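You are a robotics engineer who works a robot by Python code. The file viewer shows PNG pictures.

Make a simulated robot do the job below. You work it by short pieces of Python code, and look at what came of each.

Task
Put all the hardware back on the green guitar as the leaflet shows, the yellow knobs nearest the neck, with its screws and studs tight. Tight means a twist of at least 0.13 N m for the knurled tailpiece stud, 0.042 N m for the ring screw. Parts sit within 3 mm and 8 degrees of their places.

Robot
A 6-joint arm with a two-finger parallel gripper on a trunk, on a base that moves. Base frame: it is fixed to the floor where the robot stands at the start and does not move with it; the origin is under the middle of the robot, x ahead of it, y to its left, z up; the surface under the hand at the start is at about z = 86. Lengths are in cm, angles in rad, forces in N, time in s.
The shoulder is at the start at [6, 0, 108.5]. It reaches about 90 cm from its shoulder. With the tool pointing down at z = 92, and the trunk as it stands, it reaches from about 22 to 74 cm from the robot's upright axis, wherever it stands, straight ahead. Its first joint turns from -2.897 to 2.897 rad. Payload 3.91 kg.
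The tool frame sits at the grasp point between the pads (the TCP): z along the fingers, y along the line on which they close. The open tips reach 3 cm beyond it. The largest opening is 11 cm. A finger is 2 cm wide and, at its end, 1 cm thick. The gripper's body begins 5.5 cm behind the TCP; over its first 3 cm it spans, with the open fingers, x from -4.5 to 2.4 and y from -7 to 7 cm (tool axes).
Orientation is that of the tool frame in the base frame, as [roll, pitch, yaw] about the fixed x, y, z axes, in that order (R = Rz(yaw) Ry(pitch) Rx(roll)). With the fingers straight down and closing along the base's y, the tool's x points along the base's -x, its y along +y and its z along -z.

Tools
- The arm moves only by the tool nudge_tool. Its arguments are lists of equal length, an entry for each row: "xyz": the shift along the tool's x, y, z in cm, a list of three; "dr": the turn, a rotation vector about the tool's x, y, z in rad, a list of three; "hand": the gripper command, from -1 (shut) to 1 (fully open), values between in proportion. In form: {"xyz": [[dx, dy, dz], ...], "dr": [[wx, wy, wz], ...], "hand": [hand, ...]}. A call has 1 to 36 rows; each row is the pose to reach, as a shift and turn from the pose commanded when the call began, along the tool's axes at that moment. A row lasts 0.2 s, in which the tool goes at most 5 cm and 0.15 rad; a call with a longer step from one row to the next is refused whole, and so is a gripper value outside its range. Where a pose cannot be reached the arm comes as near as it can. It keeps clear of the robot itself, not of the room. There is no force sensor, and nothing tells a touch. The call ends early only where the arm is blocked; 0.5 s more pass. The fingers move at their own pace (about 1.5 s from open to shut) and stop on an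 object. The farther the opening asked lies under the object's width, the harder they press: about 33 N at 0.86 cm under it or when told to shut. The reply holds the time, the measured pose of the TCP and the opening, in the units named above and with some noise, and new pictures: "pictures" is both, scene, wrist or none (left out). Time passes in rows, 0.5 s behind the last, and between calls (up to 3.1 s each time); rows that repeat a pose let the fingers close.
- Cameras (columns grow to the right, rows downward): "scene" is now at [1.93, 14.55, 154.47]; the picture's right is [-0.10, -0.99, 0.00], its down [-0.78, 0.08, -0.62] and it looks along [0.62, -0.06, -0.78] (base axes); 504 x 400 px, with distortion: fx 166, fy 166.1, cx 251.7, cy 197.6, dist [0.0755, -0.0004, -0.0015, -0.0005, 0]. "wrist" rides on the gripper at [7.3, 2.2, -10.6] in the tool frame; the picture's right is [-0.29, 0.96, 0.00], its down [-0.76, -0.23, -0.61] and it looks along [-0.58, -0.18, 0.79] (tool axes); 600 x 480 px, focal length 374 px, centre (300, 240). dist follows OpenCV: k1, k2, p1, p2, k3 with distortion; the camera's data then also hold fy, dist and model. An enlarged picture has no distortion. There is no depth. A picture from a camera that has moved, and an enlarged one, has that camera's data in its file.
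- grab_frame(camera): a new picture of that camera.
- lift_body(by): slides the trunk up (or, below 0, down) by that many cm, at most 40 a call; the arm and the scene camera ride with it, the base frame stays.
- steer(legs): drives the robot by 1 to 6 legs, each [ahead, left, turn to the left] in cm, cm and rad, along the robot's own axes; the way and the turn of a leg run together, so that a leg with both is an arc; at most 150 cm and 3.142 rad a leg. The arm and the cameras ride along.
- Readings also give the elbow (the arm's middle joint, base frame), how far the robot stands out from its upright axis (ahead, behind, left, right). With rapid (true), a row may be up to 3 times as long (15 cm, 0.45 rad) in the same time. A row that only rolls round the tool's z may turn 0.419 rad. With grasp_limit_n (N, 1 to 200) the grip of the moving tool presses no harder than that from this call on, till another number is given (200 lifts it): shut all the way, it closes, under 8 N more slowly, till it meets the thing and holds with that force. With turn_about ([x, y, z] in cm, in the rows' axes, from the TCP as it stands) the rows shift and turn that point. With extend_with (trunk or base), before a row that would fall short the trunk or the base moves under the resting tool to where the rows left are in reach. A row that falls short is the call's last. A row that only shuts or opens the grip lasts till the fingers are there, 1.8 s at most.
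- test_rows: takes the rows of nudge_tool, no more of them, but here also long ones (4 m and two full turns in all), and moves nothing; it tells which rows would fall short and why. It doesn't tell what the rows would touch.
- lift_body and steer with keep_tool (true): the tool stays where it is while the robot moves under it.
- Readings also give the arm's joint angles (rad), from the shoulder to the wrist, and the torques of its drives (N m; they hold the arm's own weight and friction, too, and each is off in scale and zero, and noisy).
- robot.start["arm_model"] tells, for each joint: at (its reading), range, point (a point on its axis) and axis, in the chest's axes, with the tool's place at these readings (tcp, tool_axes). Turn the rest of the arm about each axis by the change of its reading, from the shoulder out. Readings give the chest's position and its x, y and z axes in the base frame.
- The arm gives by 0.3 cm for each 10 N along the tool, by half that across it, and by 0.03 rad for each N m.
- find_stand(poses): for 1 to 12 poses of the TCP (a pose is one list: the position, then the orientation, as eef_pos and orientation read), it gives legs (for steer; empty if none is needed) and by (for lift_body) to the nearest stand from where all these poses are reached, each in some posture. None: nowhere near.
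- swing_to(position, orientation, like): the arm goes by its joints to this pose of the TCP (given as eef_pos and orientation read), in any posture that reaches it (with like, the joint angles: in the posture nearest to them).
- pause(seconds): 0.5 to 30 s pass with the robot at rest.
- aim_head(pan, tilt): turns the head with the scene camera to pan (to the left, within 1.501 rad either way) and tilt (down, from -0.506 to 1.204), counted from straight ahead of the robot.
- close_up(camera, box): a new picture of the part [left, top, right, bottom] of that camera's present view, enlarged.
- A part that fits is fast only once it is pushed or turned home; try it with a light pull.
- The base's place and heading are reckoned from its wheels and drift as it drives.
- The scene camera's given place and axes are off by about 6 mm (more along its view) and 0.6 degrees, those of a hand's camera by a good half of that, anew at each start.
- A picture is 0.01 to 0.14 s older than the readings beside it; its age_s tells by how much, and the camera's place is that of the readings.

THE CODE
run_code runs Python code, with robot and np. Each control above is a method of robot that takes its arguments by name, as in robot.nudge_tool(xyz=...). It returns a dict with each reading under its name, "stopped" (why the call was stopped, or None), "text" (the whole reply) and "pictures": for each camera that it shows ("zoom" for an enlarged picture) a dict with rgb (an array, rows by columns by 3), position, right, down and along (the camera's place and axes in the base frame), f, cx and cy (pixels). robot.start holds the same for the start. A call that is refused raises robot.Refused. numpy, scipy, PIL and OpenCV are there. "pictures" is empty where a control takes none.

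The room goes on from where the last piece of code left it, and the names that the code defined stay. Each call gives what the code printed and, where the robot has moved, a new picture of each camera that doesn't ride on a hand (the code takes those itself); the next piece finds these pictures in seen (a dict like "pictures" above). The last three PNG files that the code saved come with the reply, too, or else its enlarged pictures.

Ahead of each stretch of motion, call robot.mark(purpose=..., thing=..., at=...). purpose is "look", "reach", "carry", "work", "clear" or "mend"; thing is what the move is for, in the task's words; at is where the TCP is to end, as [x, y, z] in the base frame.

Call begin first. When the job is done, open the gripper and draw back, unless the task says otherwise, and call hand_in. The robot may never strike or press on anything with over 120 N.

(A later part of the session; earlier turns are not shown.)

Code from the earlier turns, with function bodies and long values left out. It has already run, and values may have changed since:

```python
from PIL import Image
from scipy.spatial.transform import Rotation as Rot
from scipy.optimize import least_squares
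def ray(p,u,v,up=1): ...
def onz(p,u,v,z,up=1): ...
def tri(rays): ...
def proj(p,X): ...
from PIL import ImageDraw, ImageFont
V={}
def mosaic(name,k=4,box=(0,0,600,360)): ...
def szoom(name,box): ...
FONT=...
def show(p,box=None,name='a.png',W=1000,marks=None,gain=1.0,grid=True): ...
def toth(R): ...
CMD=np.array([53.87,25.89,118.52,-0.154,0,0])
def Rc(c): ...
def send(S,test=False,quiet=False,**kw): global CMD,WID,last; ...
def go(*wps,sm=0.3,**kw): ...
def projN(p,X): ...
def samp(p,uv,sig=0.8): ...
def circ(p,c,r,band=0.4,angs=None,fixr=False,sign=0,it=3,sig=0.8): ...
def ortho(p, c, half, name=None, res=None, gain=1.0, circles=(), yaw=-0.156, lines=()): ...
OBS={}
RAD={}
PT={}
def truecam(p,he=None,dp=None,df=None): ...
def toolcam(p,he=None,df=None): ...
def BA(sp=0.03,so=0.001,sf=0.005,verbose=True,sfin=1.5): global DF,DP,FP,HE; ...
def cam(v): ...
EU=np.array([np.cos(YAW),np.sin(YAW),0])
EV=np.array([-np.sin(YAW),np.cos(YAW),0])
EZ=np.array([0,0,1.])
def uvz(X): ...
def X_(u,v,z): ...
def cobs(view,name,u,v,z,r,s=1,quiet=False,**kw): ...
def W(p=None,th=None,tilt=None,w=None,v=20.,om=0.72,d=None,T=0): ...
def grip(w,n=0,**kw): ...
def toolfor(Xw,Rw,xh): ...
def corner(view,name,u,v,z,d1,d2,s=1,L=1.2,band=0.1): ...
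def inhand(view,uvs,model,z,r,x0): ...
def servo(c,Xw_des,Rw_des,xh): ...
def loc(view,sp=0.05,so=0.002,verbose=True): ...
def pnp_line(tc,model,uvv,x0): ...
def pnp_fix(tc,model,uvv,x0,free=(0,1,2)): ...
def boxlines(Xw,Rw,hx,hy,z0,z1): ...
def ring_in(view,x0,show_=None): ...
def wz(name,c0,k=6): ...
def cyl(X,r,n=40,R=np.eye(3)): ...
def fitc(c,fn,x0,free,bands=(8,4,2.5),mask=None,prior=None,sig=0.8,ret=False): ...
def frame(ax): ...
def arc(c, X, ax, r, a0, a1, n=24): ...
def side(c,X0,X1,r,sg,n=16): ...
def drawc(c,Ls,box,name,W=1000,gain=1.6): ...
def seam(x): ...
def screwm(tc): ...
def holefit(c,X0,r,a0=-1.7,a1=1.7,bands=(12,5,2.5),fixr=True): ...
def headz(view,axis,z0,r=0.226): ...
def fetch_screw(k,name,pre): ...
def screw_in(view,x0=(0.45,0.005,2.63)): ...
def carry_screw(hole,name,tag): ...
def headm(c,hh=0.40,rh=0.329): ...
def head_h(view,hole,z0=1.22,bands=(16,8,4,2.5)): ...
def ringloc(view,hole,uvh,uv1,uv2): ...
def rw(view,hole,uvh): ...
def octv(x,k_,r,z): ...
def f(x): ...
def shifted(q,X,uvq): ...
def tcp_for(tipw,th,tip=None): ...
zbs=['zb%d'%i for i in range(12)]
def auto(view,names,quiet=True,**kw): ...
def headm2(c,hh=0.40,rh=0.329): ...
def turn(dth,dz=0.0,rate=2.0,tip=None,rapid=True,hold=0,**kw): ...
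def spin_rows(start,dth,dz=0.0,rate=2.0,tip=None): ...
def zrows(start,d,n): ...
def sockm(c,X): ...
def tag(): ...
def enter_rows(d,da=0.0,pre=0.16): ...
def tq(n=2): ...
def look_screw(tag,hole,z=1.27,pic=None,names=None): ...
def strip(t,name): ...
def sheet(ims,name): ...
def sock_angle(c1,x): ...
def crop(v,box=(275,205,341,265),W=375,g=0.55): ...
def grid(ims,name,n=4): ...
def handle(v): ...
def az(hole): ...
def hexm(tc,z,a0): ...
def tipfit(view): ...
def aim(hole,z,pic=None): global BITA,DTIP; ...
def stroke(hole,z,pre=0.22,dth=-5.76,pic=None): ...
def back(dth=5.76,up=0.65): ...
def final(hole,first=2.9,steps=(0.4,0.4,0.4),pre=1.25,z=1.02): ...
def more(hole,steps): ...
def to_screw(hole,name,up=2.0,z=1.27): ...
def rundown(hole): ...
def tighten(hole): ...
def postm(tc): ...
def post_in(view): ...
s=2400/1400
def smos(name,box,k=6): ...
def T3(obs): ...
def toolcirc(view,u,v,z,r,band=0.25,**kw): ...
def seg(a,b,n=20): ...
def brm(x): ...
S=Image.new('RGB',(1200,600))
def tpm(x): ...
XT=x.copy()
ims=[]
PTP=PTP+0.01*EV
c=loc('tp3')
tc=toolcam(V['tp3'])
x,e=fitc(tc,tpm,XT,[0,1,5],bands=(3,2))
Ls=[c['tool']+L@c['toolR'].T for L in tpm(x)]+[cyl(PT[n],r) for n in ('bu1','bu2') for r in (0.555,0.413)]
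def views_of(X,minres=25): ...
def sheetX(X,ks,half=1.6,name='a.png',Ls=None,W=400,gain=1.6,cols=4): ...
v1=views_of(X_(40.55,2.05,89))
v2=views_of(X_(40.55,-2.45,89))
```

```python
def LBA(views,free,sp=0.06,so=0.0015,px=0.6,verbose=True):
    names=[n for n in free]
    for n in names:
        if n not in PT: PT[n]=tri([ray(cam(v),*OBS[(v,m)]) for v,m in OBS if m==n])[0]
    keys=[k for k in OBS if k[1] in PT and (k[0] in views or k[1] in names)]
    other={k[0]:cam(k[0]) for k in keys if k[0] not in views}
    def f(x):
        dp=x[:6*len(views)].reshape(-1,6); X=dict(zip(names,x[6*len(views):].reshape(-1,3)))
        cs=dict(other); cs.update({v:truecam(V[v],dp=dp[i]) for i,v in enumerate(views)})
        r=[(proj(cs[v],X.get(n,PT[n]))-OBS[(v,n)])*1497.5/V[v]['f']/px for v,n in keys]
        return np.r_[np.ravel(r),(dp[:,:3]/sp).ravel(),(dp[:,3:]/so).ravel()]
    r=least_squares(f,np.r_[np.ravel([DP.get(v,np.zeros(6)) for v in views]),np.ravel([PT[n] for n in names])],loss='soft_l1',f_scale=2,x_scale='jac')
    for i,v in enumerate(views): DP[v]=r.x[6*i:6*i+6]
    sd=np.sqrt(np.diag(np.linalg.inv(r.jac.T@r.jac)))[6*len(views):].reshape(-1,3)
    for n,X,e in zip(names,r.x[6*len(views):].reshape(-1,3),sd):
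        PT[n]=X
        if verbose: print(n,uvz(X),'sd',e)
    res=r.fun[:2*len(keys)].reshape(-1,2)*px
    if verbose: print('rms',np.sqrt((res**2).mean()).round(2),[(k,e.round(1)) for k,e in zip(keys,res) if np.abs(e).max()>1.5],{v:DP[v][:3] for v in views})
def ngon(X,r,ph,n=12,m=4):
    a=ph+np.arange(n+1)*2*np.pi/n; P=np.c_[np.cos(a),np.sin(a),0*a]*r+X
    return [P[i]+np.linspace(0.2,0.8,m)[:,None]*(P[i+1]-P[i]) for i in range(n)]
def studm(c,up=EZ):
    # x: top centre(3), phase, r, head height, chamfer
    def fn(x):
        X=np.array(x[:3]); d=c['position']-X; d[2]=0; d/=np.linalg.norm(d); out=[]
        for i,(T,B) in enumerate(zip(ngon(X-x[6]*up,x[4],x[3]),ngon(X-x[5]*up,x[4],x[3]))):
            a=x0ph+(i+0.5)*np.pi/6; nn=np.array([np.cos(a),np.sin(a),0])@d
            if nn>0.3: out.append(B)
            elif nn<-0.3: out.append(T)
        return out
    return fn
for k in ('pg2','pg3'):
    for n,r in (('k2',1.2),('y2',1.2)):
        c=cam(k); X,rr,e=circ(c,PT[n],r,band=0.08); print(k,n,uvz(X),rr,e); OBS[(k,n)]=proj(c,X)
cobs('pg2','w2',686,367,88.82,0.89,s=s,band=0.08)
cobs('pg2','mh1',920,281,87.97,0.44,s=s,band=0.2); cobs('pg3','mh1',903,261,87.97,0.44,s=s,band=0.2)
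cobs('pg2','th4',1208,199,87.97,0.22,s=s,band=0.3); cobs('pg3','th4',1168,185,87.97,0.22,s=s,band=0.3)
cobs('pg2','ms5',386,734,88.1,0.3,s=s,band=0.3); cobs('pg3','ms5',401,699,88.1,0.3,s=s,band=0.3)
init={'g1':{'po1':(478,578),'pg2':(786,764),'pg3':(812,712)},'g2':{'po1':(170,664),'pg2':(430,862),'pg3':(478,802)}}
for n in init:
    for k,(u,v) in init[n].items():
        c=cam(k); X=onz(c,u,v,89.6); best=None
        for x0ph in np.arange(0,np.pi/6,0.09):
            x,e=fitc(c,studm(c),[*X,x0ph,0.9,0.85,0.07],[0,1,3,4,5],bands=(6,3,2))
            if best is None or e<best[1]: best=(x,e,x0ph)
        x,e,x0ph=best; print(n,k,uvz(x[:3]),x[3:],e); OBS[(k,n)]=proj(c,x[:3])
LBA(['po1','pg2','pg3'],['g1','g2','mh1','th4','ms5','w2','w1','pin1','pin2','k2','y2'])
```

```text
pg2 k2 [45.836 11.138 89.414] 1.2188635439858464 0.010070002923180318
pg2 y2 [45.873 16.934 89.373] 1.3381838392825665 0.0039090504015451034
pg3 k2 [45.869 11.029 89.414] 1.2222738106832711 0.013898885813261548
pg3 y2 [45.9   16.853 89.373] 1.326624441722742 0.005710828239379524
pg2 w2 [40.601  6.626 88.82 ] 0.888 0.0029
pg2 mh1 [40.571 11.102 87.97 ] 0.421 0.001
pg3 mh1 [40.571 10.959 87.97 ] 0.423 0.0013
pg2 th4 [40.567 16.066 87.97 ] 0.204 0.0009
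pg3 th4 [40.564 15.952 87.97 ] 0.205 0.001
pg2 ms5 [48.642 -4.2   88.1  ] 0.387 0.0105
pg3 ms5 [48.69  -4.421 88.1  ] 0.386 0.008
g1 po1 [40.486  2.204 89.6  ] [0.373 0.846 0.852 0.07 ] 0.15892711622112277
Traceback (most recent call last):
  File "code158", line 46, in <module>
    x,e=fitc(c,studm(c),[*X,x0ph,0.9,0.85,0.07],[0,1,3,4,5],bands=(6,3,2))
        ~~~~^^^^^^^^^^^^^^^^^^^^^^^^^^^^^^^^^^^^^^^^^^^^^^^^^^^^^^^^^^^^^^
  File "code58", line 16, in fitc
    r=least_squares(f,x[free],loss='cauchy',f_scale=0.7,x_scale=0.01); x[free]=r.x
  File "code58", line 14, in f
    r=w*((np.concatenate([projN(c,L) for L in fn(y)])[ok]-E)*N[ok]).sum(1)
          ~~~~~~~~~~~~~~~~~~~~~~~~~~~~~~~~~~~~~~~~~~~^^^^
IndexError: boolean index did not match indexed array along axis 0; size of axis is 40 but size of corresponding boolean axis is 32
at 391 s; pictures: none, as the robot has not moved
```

```python
def studm(c,X0,ph0,up=EZ,sel=None):
    d=c['position']-np.array(X0); d[2]=0; d/=np.linalg.norm(d)
    nn=[np.array([np.cos(ph0+(i+0.5)*np.pi/6),np.sin(ph0+(i+0.5)*np.pi/6),0])@d for i in range(12)]
    def fn(x):
        X=np.array(x[:3]); out=[]
        for i,(T,B) in enumerate(zip(ngon(X-x[6]*up,x[4],x[3]),ngon(X-x[5]*up,x[4],x[3]))):
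            if nn[i]>0.3: out.append(B)
            elif nn[i]<-0.3: out.append(T)
        return out
    return fn
for k in ('pg2','pg3'):
    for n in ('k2','y2'): OBS.pop((k,n),None)
    OBS.pop((k,'ms5'),None)
SF={}
for n in init:
    for k,(u,v) in init[n].items():
        c=cam(k); X=onz(c,u,v,89.6); best=None
        for ph in np.arange(0,np.pi/6,0.09):
            x,e=fitc(c,studm(c,X,ph),[*X,ph,0.86,0.85,0.07],[0,1,3,4,5],bands=(6,3,2))
            if best is None or e<best[1]: best=(x,e)
        x,e=best; print(n,k,uvz(x[:3]),x[3:],e); OBS[(k,n)]=proj(c,x[:3]); SF[(k,n)]=x
LBA(['po1','pg2','pg3'],['g1','g2','mh1','th4','w2','w1','pin1','pin2'])
```

```text
g1 po1 [40.487  2.202 89.6  ] [0.364 0.843 0.854 0.07 ] 0.1681590922416817
g1 pg2 [40.503  2.249 89.6  ] [0.366 0.838 0.849 0.07 ] 0.10808854619337363
g1 pg3 [40.515  2.044 89.6  ] [0.378 0.847 0.85  0.07 ] 0.1349272266136144
g2 po1 [40.504 -2.283 89.6  ] [0.375 0.831 0.904 0.07 ] 0.3047015395061533
g2 pg2 [40.505 -2.161 89.6  ] [0.352 0.836 0.857 0.07 ] 0.1601249706610988
g2 pg3 [40.514 -2.387 89.6  ] [0.371 0.843 0.841 0.07 ] 0.20165866412626832
g1 [40.563  2.077 89.424] sd [0.032 0.065 0.088]
g2 [40.479 -2.246 89.628] sd [0.046 0.136 0.146]
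mh1 [40.618 11.064 87.79 ] sd [0.157 0.035 0.377]
th4 [40.62  16.107 87.767] sd [0.064 0.03  0.148]
w2 [40.588  6.547 88.792] sd [0.014 0.035 0.04 ]
w1 [40.562 11.07  88.839] sd [0.008 0.012 0.02 ]
pin1 [40.549 11.08  89.86 ] sd [0.008 0.012 0.019]
pin2 [40.582  6.554 89.805] sd [0.015 0.037 0.04 ]
rms 0.17 [] {'po1': array([ 0.032,  0.037, -0.014]), 'pg2': array([-0.051, -0.059,  0.042]), 'pg3': array([ 0.008,  0.085, -0.045])}
at 391 s; pictures: none, as the robot has not moved
```

```python
robot.mark(purpose='clear',thing='tailpiece',at=list(np.r_[PTP[:2],98.2]))
send([np.r_[PTP[:2],94.75,CMD[3:],0.0]]+[np.r_[PTP[:2],94.75,CMD[3:],2.6]]*2)
go(W(p=np.r_[PTP[:2],98.2],v=10))
mosaic('tp4',4,(0,0,600,360))
print(auto('tp4',zbs)); c=loc('tp4')
show(V['tp4'],None,'a.png',1400,gain=1.4)
GS=PT['g1']+0.05*EU+0.05*EV; GS[2]=89.5+3-0.42
robot.mark(purpose='reach',thing='first tailpiece stud',at=list(GS))
go(W(p=X_(44,18,98.5),th=0.0,v=22),W(p=GS+4.0*EZ,th=0.108,v=22),W(p=GS+1.6*EZ,v=10))
mosaic('sg0',4,(0,0,600,360))
show(V['sg0'],None,'b.png',1400,gain=1.4)
```

```text
t 391.8 cmd [63.92  51.191 94.75  -0.154  0.     0.   ] err [ 0.04  -0.121  0.   ] [ 0.002 -0.001  0.001] w 2.55 q [-0.665, 0.789, 0.0, 1.361, -0.002, 0.993, 0.663] tq [-0.45, -16.96, 0.27, -6.19, 0.06, 0.04, 0.03] zc 108.43  
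t 393.0 cmd [63.92  51.191 98.2   -0.154  0.     0.   ] err [0.02  0.009 0.07 ] [ 0.002 -0.001  0.001] w 2.55 q [-0.665, 0.733, 0.0, 1.339, -0.002, 1.073, 0.663] tq [-0.8, -16.04, 0.29, -6.85, 0.05, 0.06, 0.03] zc 108.43  
12
loc tp4 12 dp [ 0.134 -0.042  0.018] [-0.774 -0.674  1.759] res [-0.2  0.1 -0.1  0.1  0.2  0.   0.1  0.2  0.2  0.   0.1  0.2 -0.1 -0.1  0.  -0.3  0.   0.  -0.1  0.  -0.1 -0.2 -0.1  0. ]
t 397.6 cmd [40.45  -4.209 93.68   0.108  0.     0.   ] err [0.05  0.109 0.19 ] [-0.005 -0.003 -0.004] w 2.55 q [0.833, 0.546, 0.0, 1.859, 0.002, 0.731, -1.093] tq [-1.02, -11.96, 0.41, -4.38, 0.02, -0.06, 0.06] zc 108.53
at 398 s; pictures: scene, a.png, b.png
```

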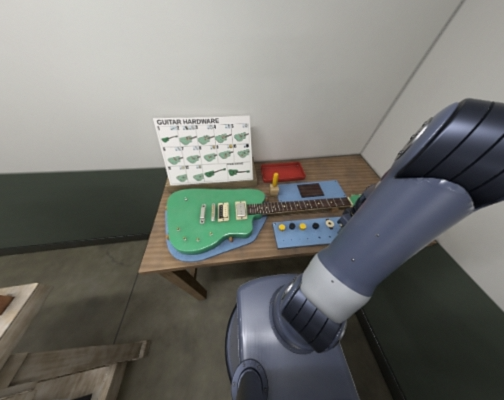

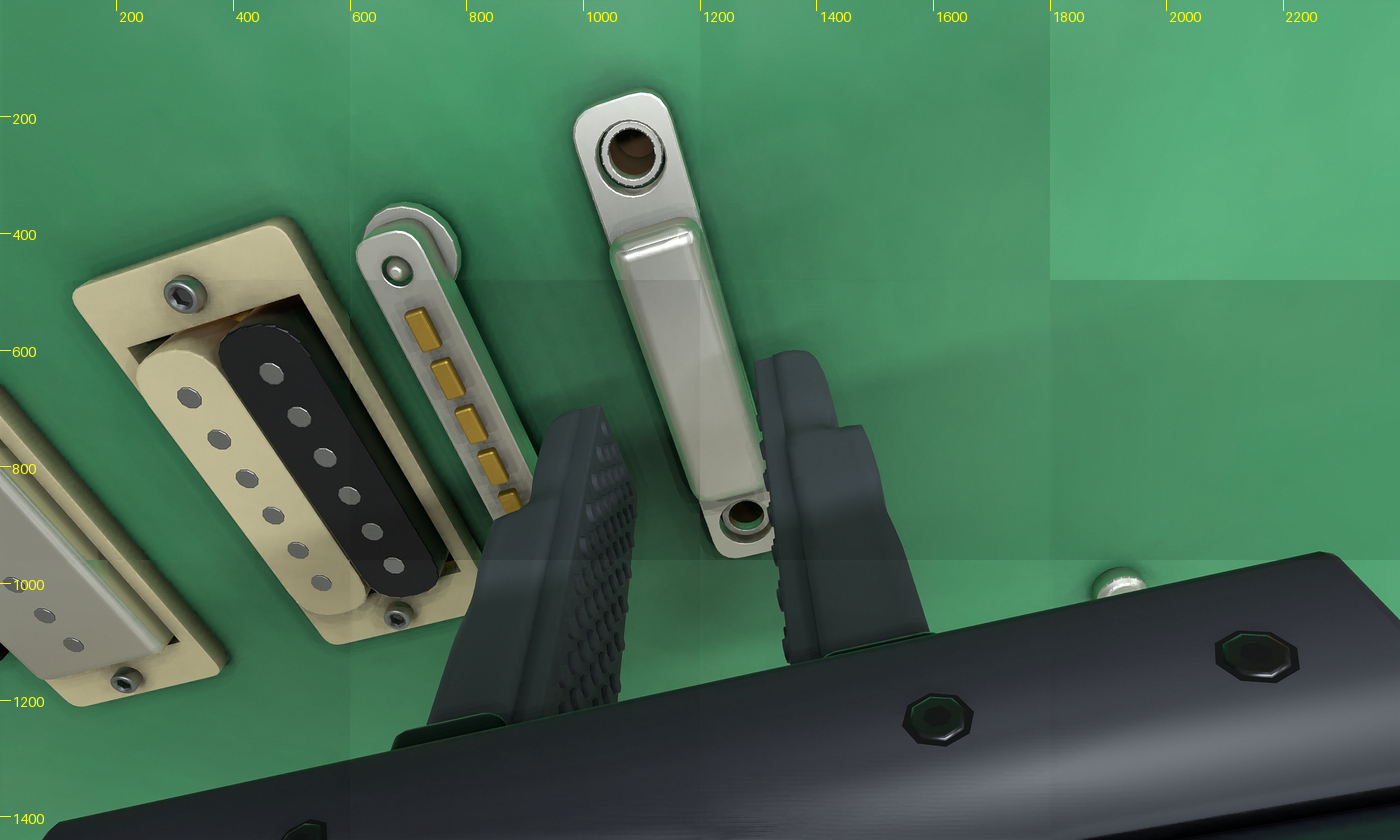

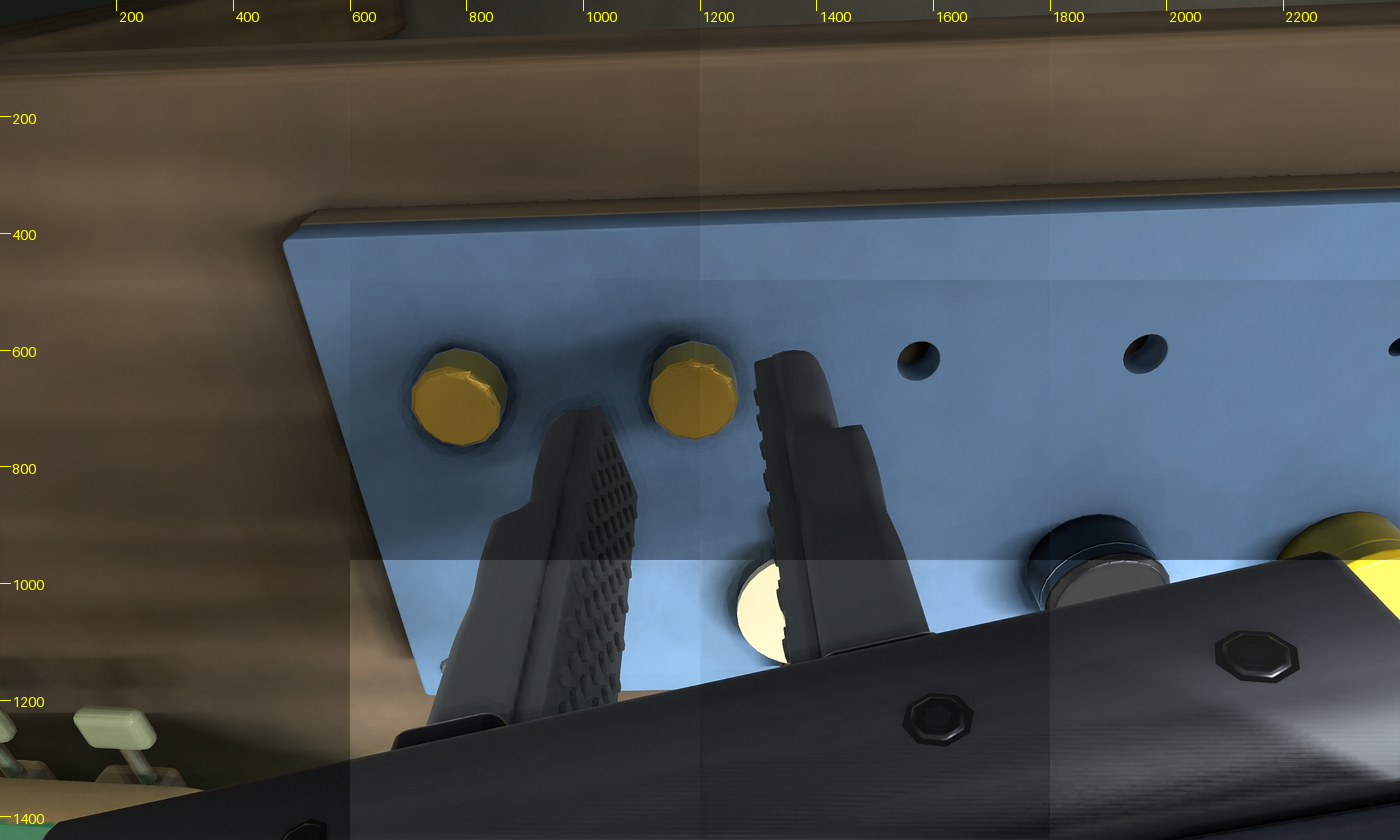

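```python
def prof(c,P0,P1,along,n=200,w=0.8):
    t=np.linspace(0,1,n); X=P0+t[:,None]*(P1-P0); I=np.mean([samp(c,projN(c,X+a*along),0.6) for a in np.linspace(-w,w,9)],0); return t,I
import matplotlib; matplotlib.use('Agg'); import matplotlib.pyplot as plt
C0=(PT['th1']+PT['th2'])/2
ims=[ortho(cam(k),C0,(2.2,5.5),None,res=0.011,gain=1.5) for k in ('F','br0','tp0')]
c4=cam('tp4'); C4=X_(55.22,60.37,92.05); ims.append(ortho(c4,C4,(2.2,5.5),None,res=0.011,gain=1.3))
S=Image.new('RGB',(400*4,1000))
for i,im in enumerate(ims): S.paste(im,(400*i,0))
S.save('a.png')
for k in ('F','br0','tp0'): print(k,uvz(cam(k)['position'])-uvz(C0))
print(uvz(c4['position'])-uvz(C4))
c=cam('tp3')
for dep in (1.2,1.4,1.6,1.8,2.0): L=projN(c,cyl(PT['bu2']-dep*EZ,0.41,200)); print(dep,L[L[:,1].argmax()])
cobs('sg0','mh2',918,360,87.97,0.42,s=s,band=0.2); cobs('sg0','mh1',1145,354,87.97,0.42,s=s,band=0.2); cobs('pg3','mh2',686,325,87.97,0.42,s=s,band=0.2)
for n,(u,v) in {'g1':(693*s,400*s),'g2':(456*s,405*s)}.items():
    k='sg0'; c=cam(k); X=onz(c,u,v,89.5); best=None
    for ph in np.arange(0,np.pi/6,0.09):
        x,e=fitc(c,studm(c,X,ph),[*X,ph,0.85,0.85,0.07],[0,1,3,4,5],bands=(6,3,2))
        if best is None or e<best[1]: best=(x,e)
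    x,e=best; print(n,k,uvz(x[:3]),x[3:],e); OBS[(k,n)]=proj(c,x[:3]); SF[(k,n)]=x
LBA(['po1','pg2','pg3','sg0'],['g1','g2','mh1','mh2','th4','w2','w1','pin1','pin2'])
c=cam('sg0'); print('in tool',c['toolR'].T@(PT['g1']-c['tool']))
```

```text
Traceback (most recent call last):
  File "code161", line 4, in <module>
    import matplotlib; matplotlib.use('Agg'); import matplotlib.pyplot as plt
    ^^^^^^^^^^^^^^^^^
ModuleNotFoundError: No module named 'matplotlib'
at 398 s; pictures: none, as the robot has not moved
```

```python
C0=(PT['th1']+PT['th2'])/2
ims=[ortho(cam(k),C0,(2.2,5.5),None,res=0.011,gain=1.5) for k in ('F','br0','tp0')]
c4=cam('tp4'); C4=X_(55.22,60.37,92.05); ims.append(ortho(c4,C4,(2.2,5.5),None,res=0.011,gain=1.3))
S=Image.new('RGB',(400*4,1000))
for i,im in enumerate(ims): S.paste(im,(400*i,0))
S.save('a.png')
for k in ('F','br0','tp0'): print(k,uvz(cam(k)['position'])-uvz(C0))
print(uvz(c4['position'])-uvz(C4))
c=cam('tp3')
for dep in (1.2,1.4,1.6,1.8,2.0): L=projN(c,cyl(PT['bu2']-dep*EZ,0.41,200)); print(dep,L[L[:,1].argmax()])
cobs('sg0','mh2',918,360,87.97,0.42,s=s,band=0.2); cobs('sg0','mh1',1145,354,87.97,0.42,s=s,band=0.2); cobs('pg3','mh2',686,325,87.97,0.42,s=s,band=0.2)
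for n,(u,v) in {'g1':(693*s,400*s),'g2':(456*s,405*s)}.items():
    k='sg0'; c=cam(k); X=onz(c,u,v,89.5); best=None
    for ph in np.arange(0,np.pi/6,0.09):
        x,e=fitc(c,studm(c,X,ph),[*X,ph,0.85,0.85,0.07],[0,1,3,4,5],bands=(6,3,2))
        if best is None or e<best[1]: best=(x,e)
    x,e=best; print(n,k,uvz(x[:3]),x[3:],e); OBS[(k,n)]=proj(c,x[:3]); SF[(k,n)]=x
LBA(['po1','pg2','pg3','sg0'],['g1','g2','mh1','mh2','th4','w2','w1','pin1','pin2'])
c=cam('sg0'); print('in tool',c['toolR'].T@(PT['g1']-c['tool']))
```

```text
F [-15.732  22.665  33.266]
br0 [-5.946  6.7   16.177]
tp0 [-7.167  2.313 16.456]
[-7.306  2.218 16.73 ]
1.2 [1064.261  364.28 ]
1.4 [1065.717  358.221]
1.6 [1067.141  352.296]
1.8 [1068.533  346.501]
2.0 [1069.896  340.832]
sg0 mh2 [40.558  6.488 87.97 ] 0.422 0.0012
sg0 mh1 [40.555 10.973 87.97 ] 0.423 0.0014
pg3 mh2 [40.554  6.561 87.97 ] 0.422 0.001
g1 sg0 [40.517  2.007 89.5  ] [0.38  0.834 0.862 0.07 ] 0.17500741174787754
g2 sg0 [40.532 -2.445 89.5  ] [0.373 0.847 0.855 0.07 ] 0.0754474999976538
g1 [40.596  2.034 89.343] sd [0.024 0.046 0.065]
g2 [40.575 -2.437 89.407] sd [0.028 0.071 0.08 ]
mh1 [40.604 11.072 87.831] sd [0.047 0.025 0.111]
mh2 [40.6    6.546 87.855] sd [0.035 0.031 0.09 ]
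th4 [40.576 16.08  87.883] sd [0.054 0.027 0.123]
w2 [40.585  6.554 88.798] sd [0.013 0.03  0.035]
w1 [40.564 11.069 88.837] sd [0.008 0.012 0.02 ]
pin1 [40.55  11.078 89.856] sd [0.008 0.012 0.019]
pin2 [40.576  6.566 89.818] sd [0.015 0.035 0.038]
rms 0.2 [] {'po1': array([ 0.042,  0.026, -0.041]), 'pg2': array([-0.066, -0.048,  0.076]), 'pg3': array([-0.007,  0.098, -0.   ]), 'sg0': array([ 0.006,  0.031, -0.013])}
in tool [-0.038 -0.001  4.247]
at 398 s; pictures: a.png
```

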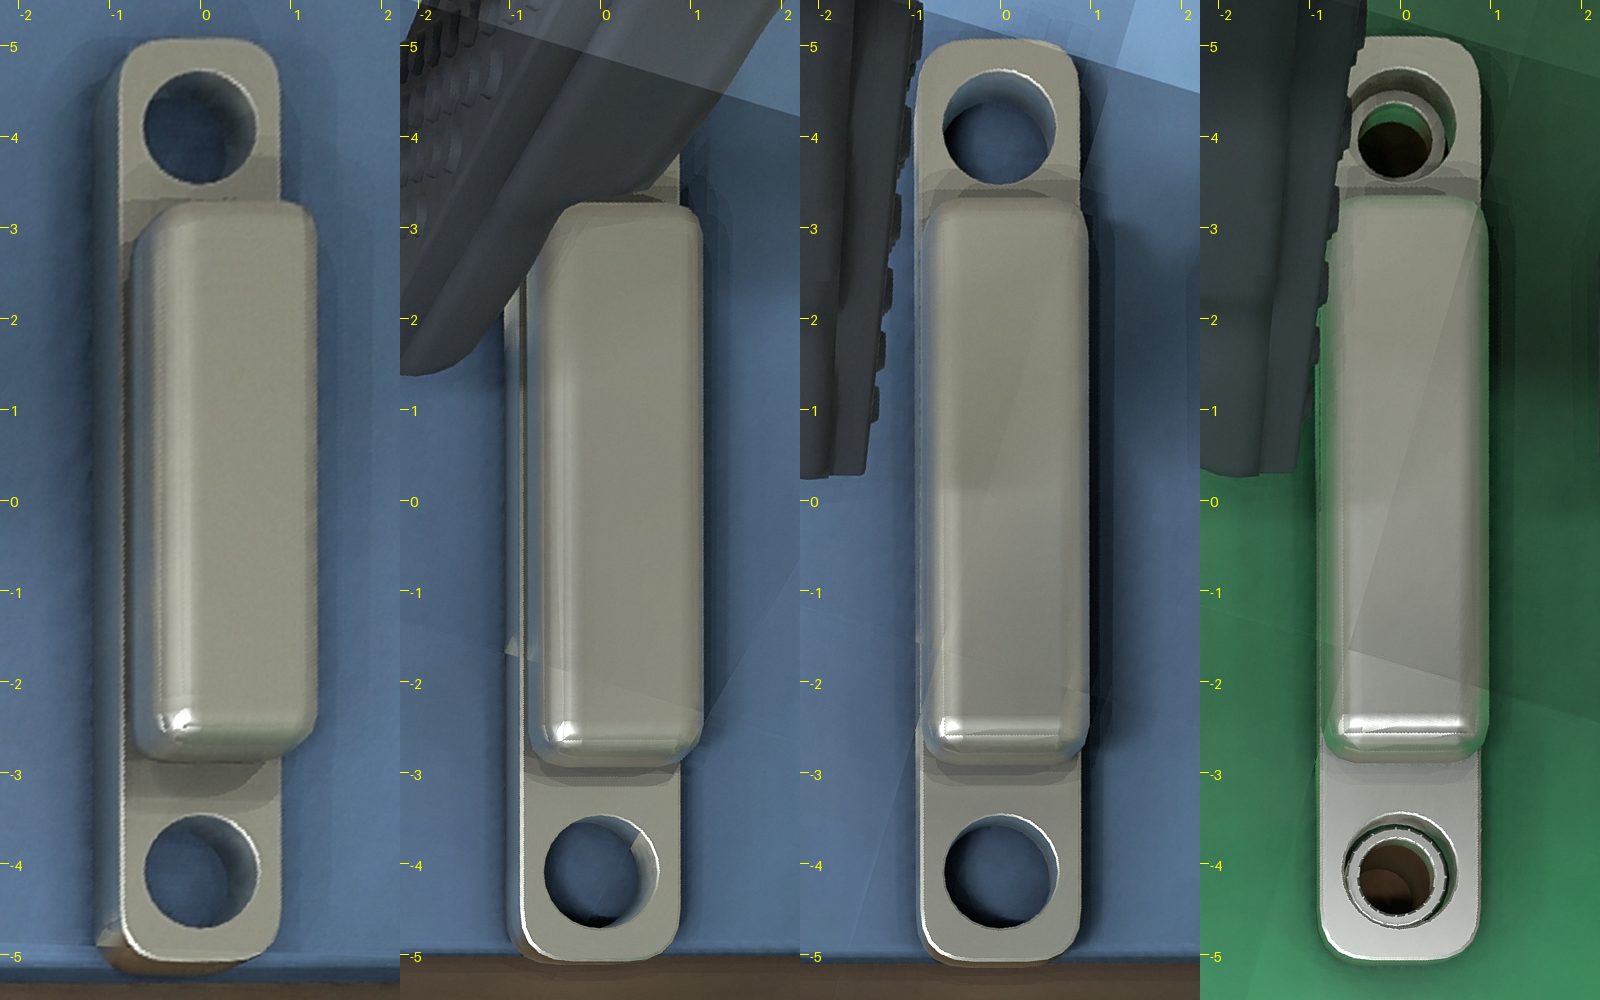

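```python
g=PT['g2']
c=cam('po1')
sheetX(g-0.8*EZ,['po1','pg2'],half=1.4,W=700,gain=2.2,Ls=lambda c:[arc(c,g-1.5*EZ,EZ,0.72,-1,1),arc(c,g-1.5*EZ,EZ,0.42,-1,1)])
p=szoom('sz1',[318,205,378,253]); show(p,None,'b.png',1100)
```

```text
at 398 s; pictures: a.png, b.png
```

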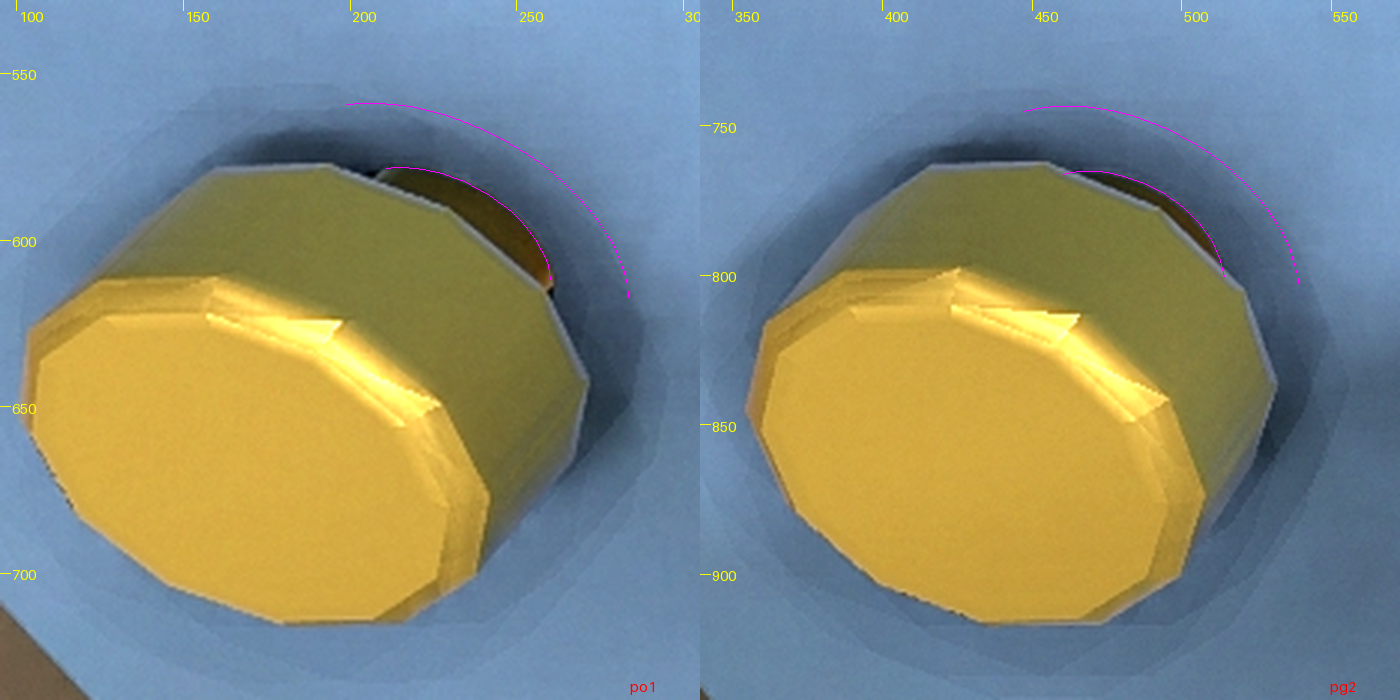

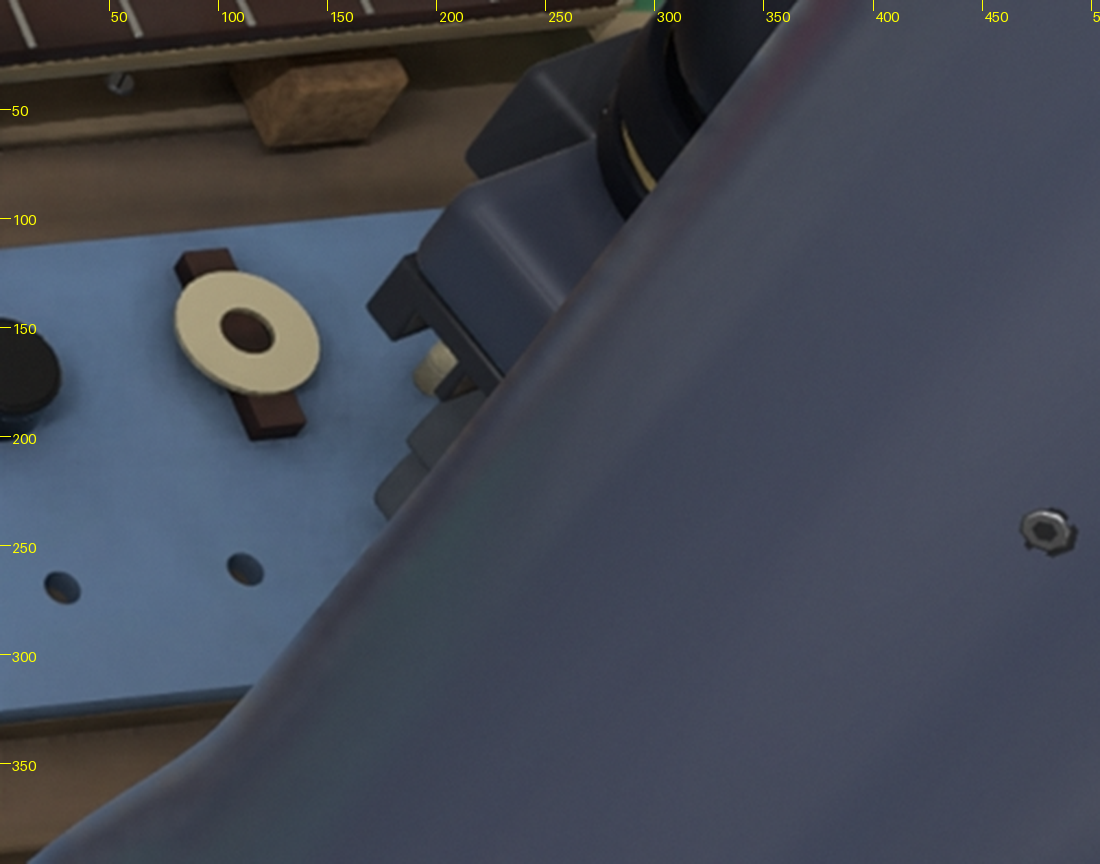

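```python
def savg(box,n=6):
    A=np.mean([np.asarray(robot.close_up(camera='scene',box=box)['pictures']['zoom']['rgb']).astype(float) for i in range(n)],0); return A
A=savg([208,141,220,151]); B=savg([240,120,252,130])
S=Image.fromarray(np.clip(np.concatenate([A,B],1)*1.3,0,255).astype(np.uint8)); S=S.resize((S.width*3//2,S.height*3//2),Image.LANCZOS); S.save('a.png')
```

```text
at 398 s; pictures: a.png
```

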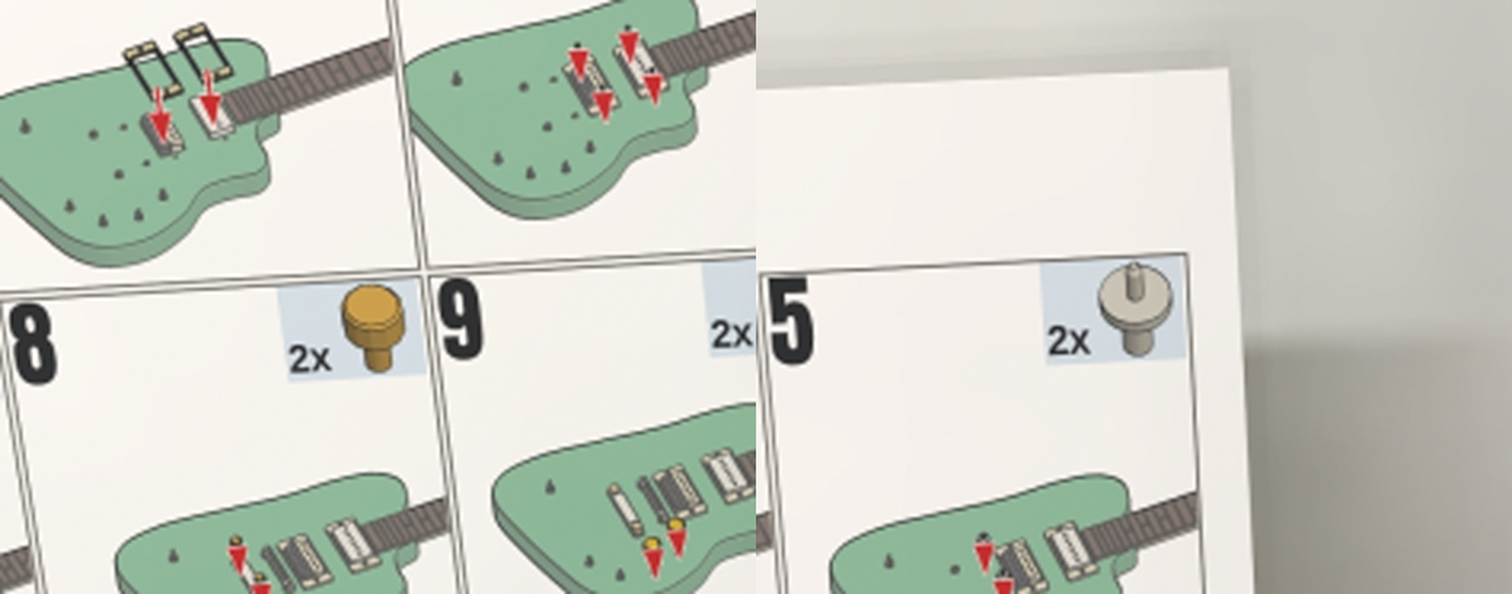

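```python
GS=CMD[:3]+np.array([0,0,-1.67])-0.04*(Rc(CMD)@np.array([1.,0,0]))
go(W(p=GS,v=5))
grip(0.0,1,grasp_limit_n=25)
robot.mark(purpose='carry',thing='first tailpiece stud',at=list(PT['bu1']+4.0*EZ))
go(W(p=GS+2.6*EZ,v=6))
p=mosaic('sg1',4,(150,0,450,360))
show(p,(400,480,800,880),'a.png',900,gain=1.6)
```

```text
t 398.6 cmd [40.49  -4.204 92.01   0.108  0.     0.   ] err [-0.03   0.034 -0.01 ] [-0.005 -0.003 -0.004] w 2.55 q [0.833, 0.588, 0.0, 1.866, 0.002, 0.682, -1.091] tq [-0.1, -12.07, 0.24, -4.34, 0.02, -0.05, -0.02] zc 108.53  
t 399.6 cmd [40.49  -4.204 92.01   0.108  0.     0.   ] err [-0.06  -0.096  0.08 ] [-0.005 -0.001 -0.002] w 1.55 q [0.833, 0.59, 0.0, 1.864, 0.002, 0.686, -1.093] tq [-0.89, -12.76, 0.21, -4.63, -0.03, 0.11, 0.09] zc 108.53  
t 400.8 cmd [40.49  -4.204 94.61   0.108  0.     0.   ] err [ 0.02  -0.026  0.06 ] [-0.005 -0.001 -0.002] w 1.55 q [0.833, 0.525, 0.0, 1.85, 0.002, 0.763, -1.091] tq [-0.29, -11.82, 0.37, -5.17, 0.01, 0.02, 0.0] zc 108.53
at 401 s; pictures: scene, a.png
```

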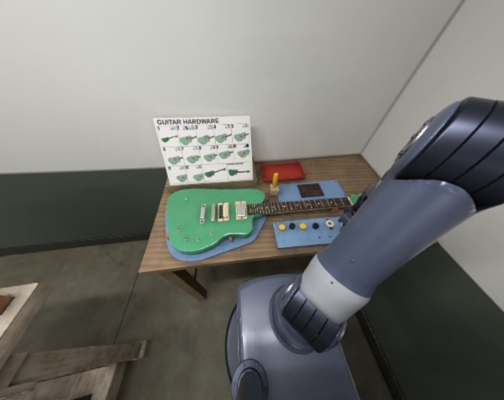

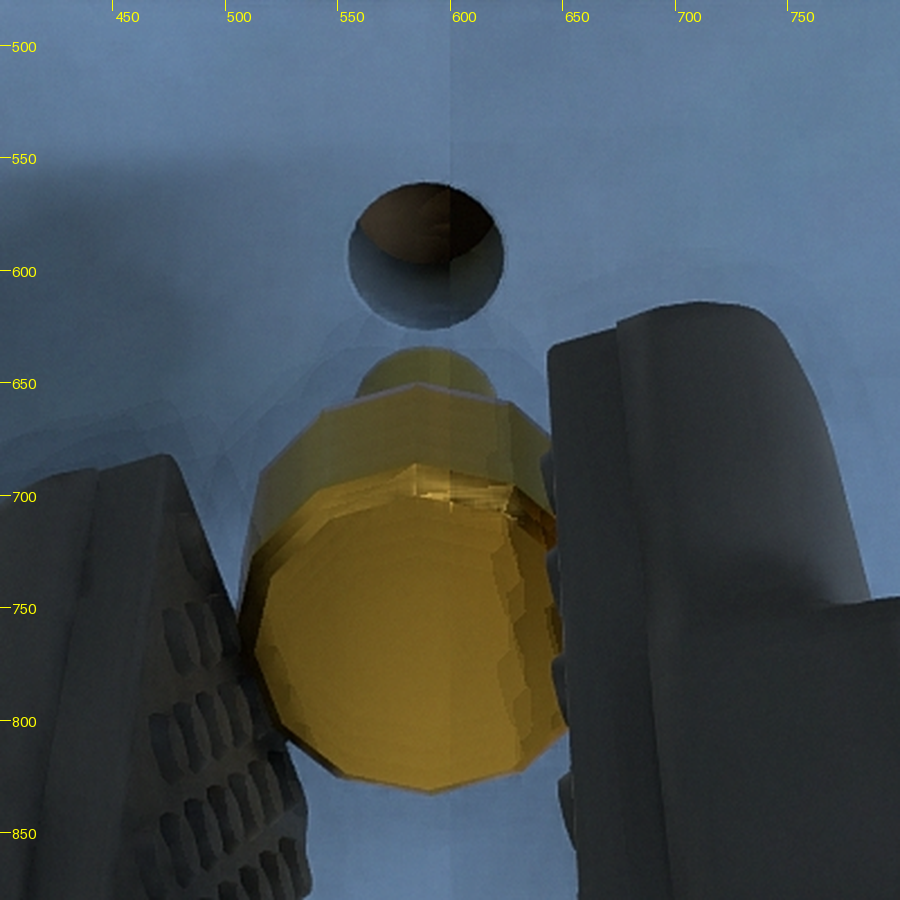

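```python
def studt(tc,X0,ph0,stem=True,maskf=True):
    # tool frame; x: top centre(3), phase, r, head h, chamfer, leanx, leany, stem len from top, stem r
    d=tc['position']-np.array(X0); d[2]=0; d/=np.linalg.norm(d)
    NN=[np.array([np.cos(ph0+(i+0.5)*np.pi/6),np.sin(ph0+(i+0.5)*np.pi/6),0]) for i in range(12)]
    def fn(x):
        X=np.array(x[:3]); R=Rot.from_rotvec([-x[8],x[7],0]).as_matrix(); out=[]
        for n_,T,B in zip(NN,ngon(x[6]*EZ,x[4],x[3]),ngon(x[5]*EZ,x[4],x[3])):
            if maskf and n_[1]>0.7: continue
            if n_@d>0.3: out.append(X+B@R.T)
            elif n_@d<-0.2 and not (maskf and n_[1]<-0.95): out.append(X+T@R.T)
        if stem: out.append(arc(tc,X+R@EZ*x[9],R@EZ,x[10],-0.9,0.9,16))
        return out
    return fn
tc=toolcam(V['sg1'])
x0=[0.0,0.013,2.58,np.pi/12,0.838,0.85,0.07,0,0,2.5,0.39]
fn=studt(tc,x0[:3],x0[3])
x,e=fitc(tc,fn,x0,[0,1,3,5,9,10],bands=(8,4,2)); print(x,e)
x2,e=fitc(tc,fn,np.r_[x[:5],0.855,x[6:]],[0,1,3,7,8,9,10],bands=(3,2)); print(x2,e)
x3,e=fitc(tc,fn,x,[0,1,2,3,5,8,9,10],bands=(3,2)); print(x3,e)
XS=x2.copy()
drawc(tc,fn(x2),(480,600,720,860),'a.png',W=900)
```

```text
[-0.044 -0.011  2.58   0.229  0.838  0.857  0.07   0.     0.     1.439  0.86 ] 0.3391666982775109
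[-0.072 -0.03   2.58   0.225  0.838  0.855  0.07   0.051  0.041  1.487  0.807] 0.24455658604936029
[0.265 0.072 2.076 0.24  0.838 0.679 0.07  0.    0.027 1.436 0.766] 0.21784726766134307
at 401 s; pictures: a.png
```

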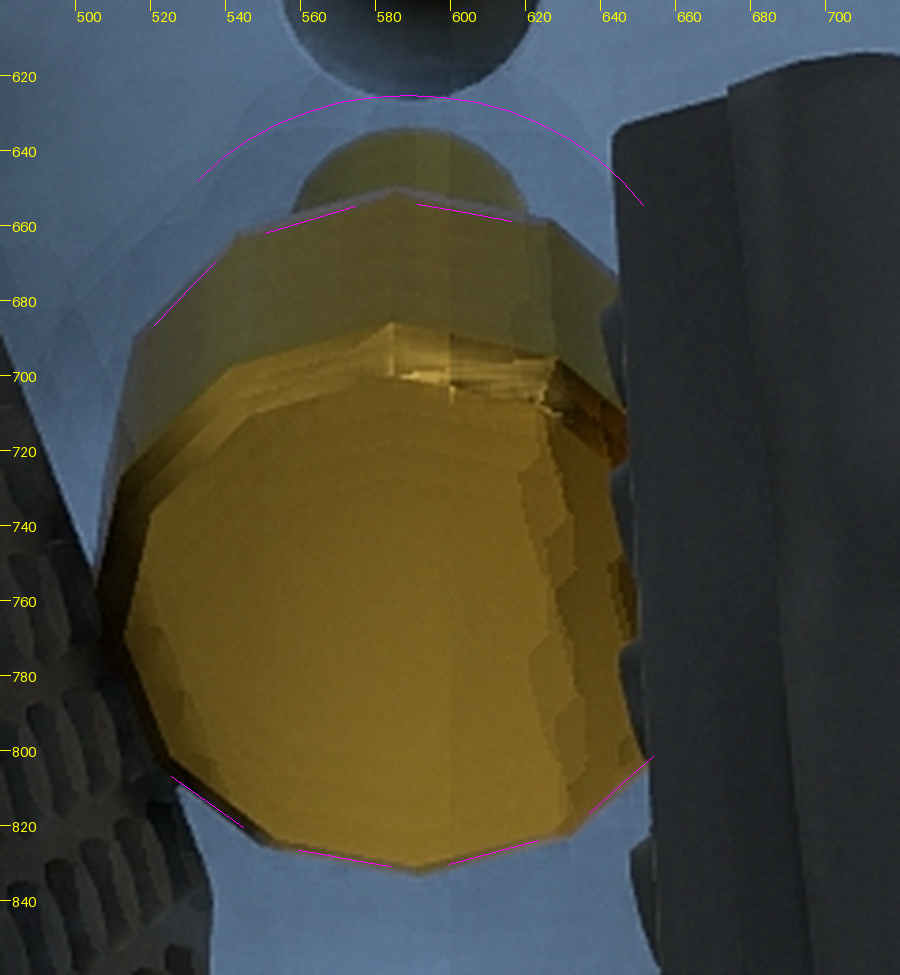

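```python
def stud_pnp(tc,B,T,stem,x0,free):
    # B,T: dict vertex index->px ; vertex angle = ph + i*30deg
    def pts(x):
        R=Rot.from_rotvec([-x[8],x[7],0]).as_matrix(); X=np.array(x[:3])
        vb=[X+R@[x[4]*np.cos(x[3]+i*np.pi/6),x[4]*np.sin(x[3]+i*np.pi/6),x[5]] for i in B]
        vt=[X+R@[x[4]*np.cos(x[3]+i*np.pi/6),x[4]*np.sin(x[3]+i*np.pi/6),x[6]] for i in T]
        return np.array(vb+vt),X+R@EZ*x[9],R@EZ
    U=np.array(list(B.values())+list(T.values()),float); x0=np.array(x0,float)
    def f(z):
        x=x0.copy(); x[free]=z; P,E,ax=pts(x); r=(projN(tc,P)-U).ravel()
        if stem is not None:
            L=projN(tc,arc(tc,E,ax,x[10],-1.5,1.5,400)); r=np.r_[r,[np.sign(np.linalg.norm(np.array(q)-proj(tc,E))-np.linalg.norm(L[np.linalg.norm(L-q,axis=1).argmin()]-proj(tc,E)))*np.linalg.norm(L-q,axis=1).min() for q in stem]]
        return r
    r=least_squares(f,x0[free],x_scale=0.01,diff_step=None); x=x0.copy(); x[free]=r.x; return x,r.fun.round(1)
B={-2:(515.5,689),-1:(543,662),0:(585,650),1:(627,658.5)}
T={-2:(513,727),-1:(541,697),0:(584,686),1:(628,695),-4:(523,802),-5:(549,825),6:(591,833),5:(632,823)}
st=[(590,634),(568,642),(611,642),(559,655),(619,654)]
x0=[0.0,0.013,2.58,np.pi/12,0.838,0.9,0.1,0,0,2.4,0.39]
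for free in ([0,1,3,5,6,9,10],[0,1,3,5,7,8,9,10],[0,1,2,3,5,7,8,9,10]):
    x,r=stud_pnp(tc,B,T,st,x0,free); print(x,r)
c=cam('sg1'); X,rr,e=circ(c,onz(c,589,593,87.87),0.423,band=0.15); print('hole',uvz(X),rr,e,c['toolR'].T@(X-c['tool']))
for dep in (0.9,1.0,1.1): L=projN(c,cyl(X-dep*EZ,0.423,200)); print(dep,L[L[:,1].argmax()])
```

```text
[ 0.039  0.025  2.58   0.248  0.838  0.724 -0.074  0.     0.     2.136  0.35 ] [ 0.5  1.1  1.  -0.5 -0.2 -0.3 -0.3 -0.2 -0.3  0.5  0.9  1.1  0.5  0.   0.2 -0.2 -4.1 -1.2  1.9  0.3  1.   0.   0.3 -0.7  0.1 -0.6  0.5 -0.4  0.4]
[-0.051 -0.008  2.58   0.247  0.838  0.953  0.1   -0.027 -0.005  2.46   0.359] [ 1.6  1.   1.6 -0.4 -0.4 -0.2 -1.2 -0.1  0.3  0.3  1.   1.  -0.  -0.1 -0.9 -0.3 -3.6 -1.3  2.   0.4  0.6  0.2 -0.6 -0.5  0.1 -0.3  0.3 -0.1  0.1]
[ 0.015  0.014  2.454  0.248  0.838  0.916  0.1   -0.012 -0.     2.364  0.354] [ 0.9  1.1  1.2 -0.5 -0.2 -0.3 -0.6 -0.1 -0.2  0.3  0.8  0.9  0.2 -0.2 -0.3 -0.3 -4.  -1.2  1.8  0.5  0.8  0.3 -0.  -0.5  0.2 -0.3  0.2 -0.  -0.1]
hole [40.535  2.125 87.87 ] 0.4250728514960486 0.0015305151132454231 [-0.007  0.015  6.697]
0.9 [589.55  596.466]
1.0 [589.559 593.263]
1.1 [589.567 590.086]
at 401 s; pictures: none, as the robot has not moved
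```

```python
STIP=np.array([-0.01,0.013,4.87])
PS=PT['bu1'].copy(); PS[2]=97.35; PS+=0.08*EU+0.11*EV
go(W(p=X_(43,8,99.0),th=0.55,v=20),W(p=PS+2.2*EZ-2*EV,th=2.85,v=22),W(p=PS+1.0*EZ,th=2.986,v=12),W(p=PS,v=5))
mosaic('sh0',4,(0,0,600,360))
print(auto('sh0',zbs,quiet=False)); c=loc('sh0'); print(uvz(c['tool']),toth(c['toolR']),'tip',uvz(c['tool']+c['toolR']@STIP),uvz(PT['bu1']))
show(V['sh0'],None,'a.png',1400,gain=1.4)
Ls=[c['tool']+cyl(STIP,0.355)@c['toolR'].T]+[cyl(PT[n],r) for n in ('bu1','bu2') for r in (0.555,0.413)]
drawc(c,Ls,(1050,540,1350,860),'b.png',W=900)
```

```text
t 406.5 cmd [68.055 50.542 97.35   2.986  0.     0.   ] err [-0.095  0.048 -0.1  ] [-0.002 -0.006  0.002] w 1.55 q [-0.618, 0.824, 0.0, 1.206, -0.002, 1.114, -2.519] tq [-0.11, -18.1, 0.25, -6.57, 0.0, -0.08, 0.01] zc 108.55  
  zb0 [-0.053  0.065] 0.237 0.003 
  zb1 [-0.049  0.063] 0.237 0.0044 
  zb2 [-0.045  0.064] 0.238 0.0034 
  zb3 [-0.041  0.067] 0.238 0.0041 
  zb4 [-0.041  0.064] 0.238 0.0038 
  zb5 [-0.035  0.064] 0.238 0.0049 
  zb6 [-0.049  0.067] 0.214 0.0025 
  zb7 [-0.036  0.064] 0.215 0.0039 
  zb8 [-0.03   0.065] 0.216 0.0027 
  zb9 [-0.028  0.068] 0.217 0.0024 
  zb10 [-0.018  0.067] 0.217 0.0024 
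  zb11 [-0.014  0.069] 0.22 0.0026 
12
loc sh0 12 dp [ 0.055 -0.061  0.048] [1.453 0.538 0.676] res [ 0.1 -0.6 -0.2 -0.4 -0.3 -0.3 -0.1 -0.2 -0.4 -0.3 -0.5 -0.2  0.5 -0.5  0.1  0.3  0.2  0.5  0.3  0.3  0.2  0.8  0.2  0.8]
[59.135 60.38  97.184] [ 2.982 -0.003  0.004] tip [59.11  60.351 92.314] [59.296 60.391 91.867]
at 406 s; pictures: scene, a.png, b.png
```

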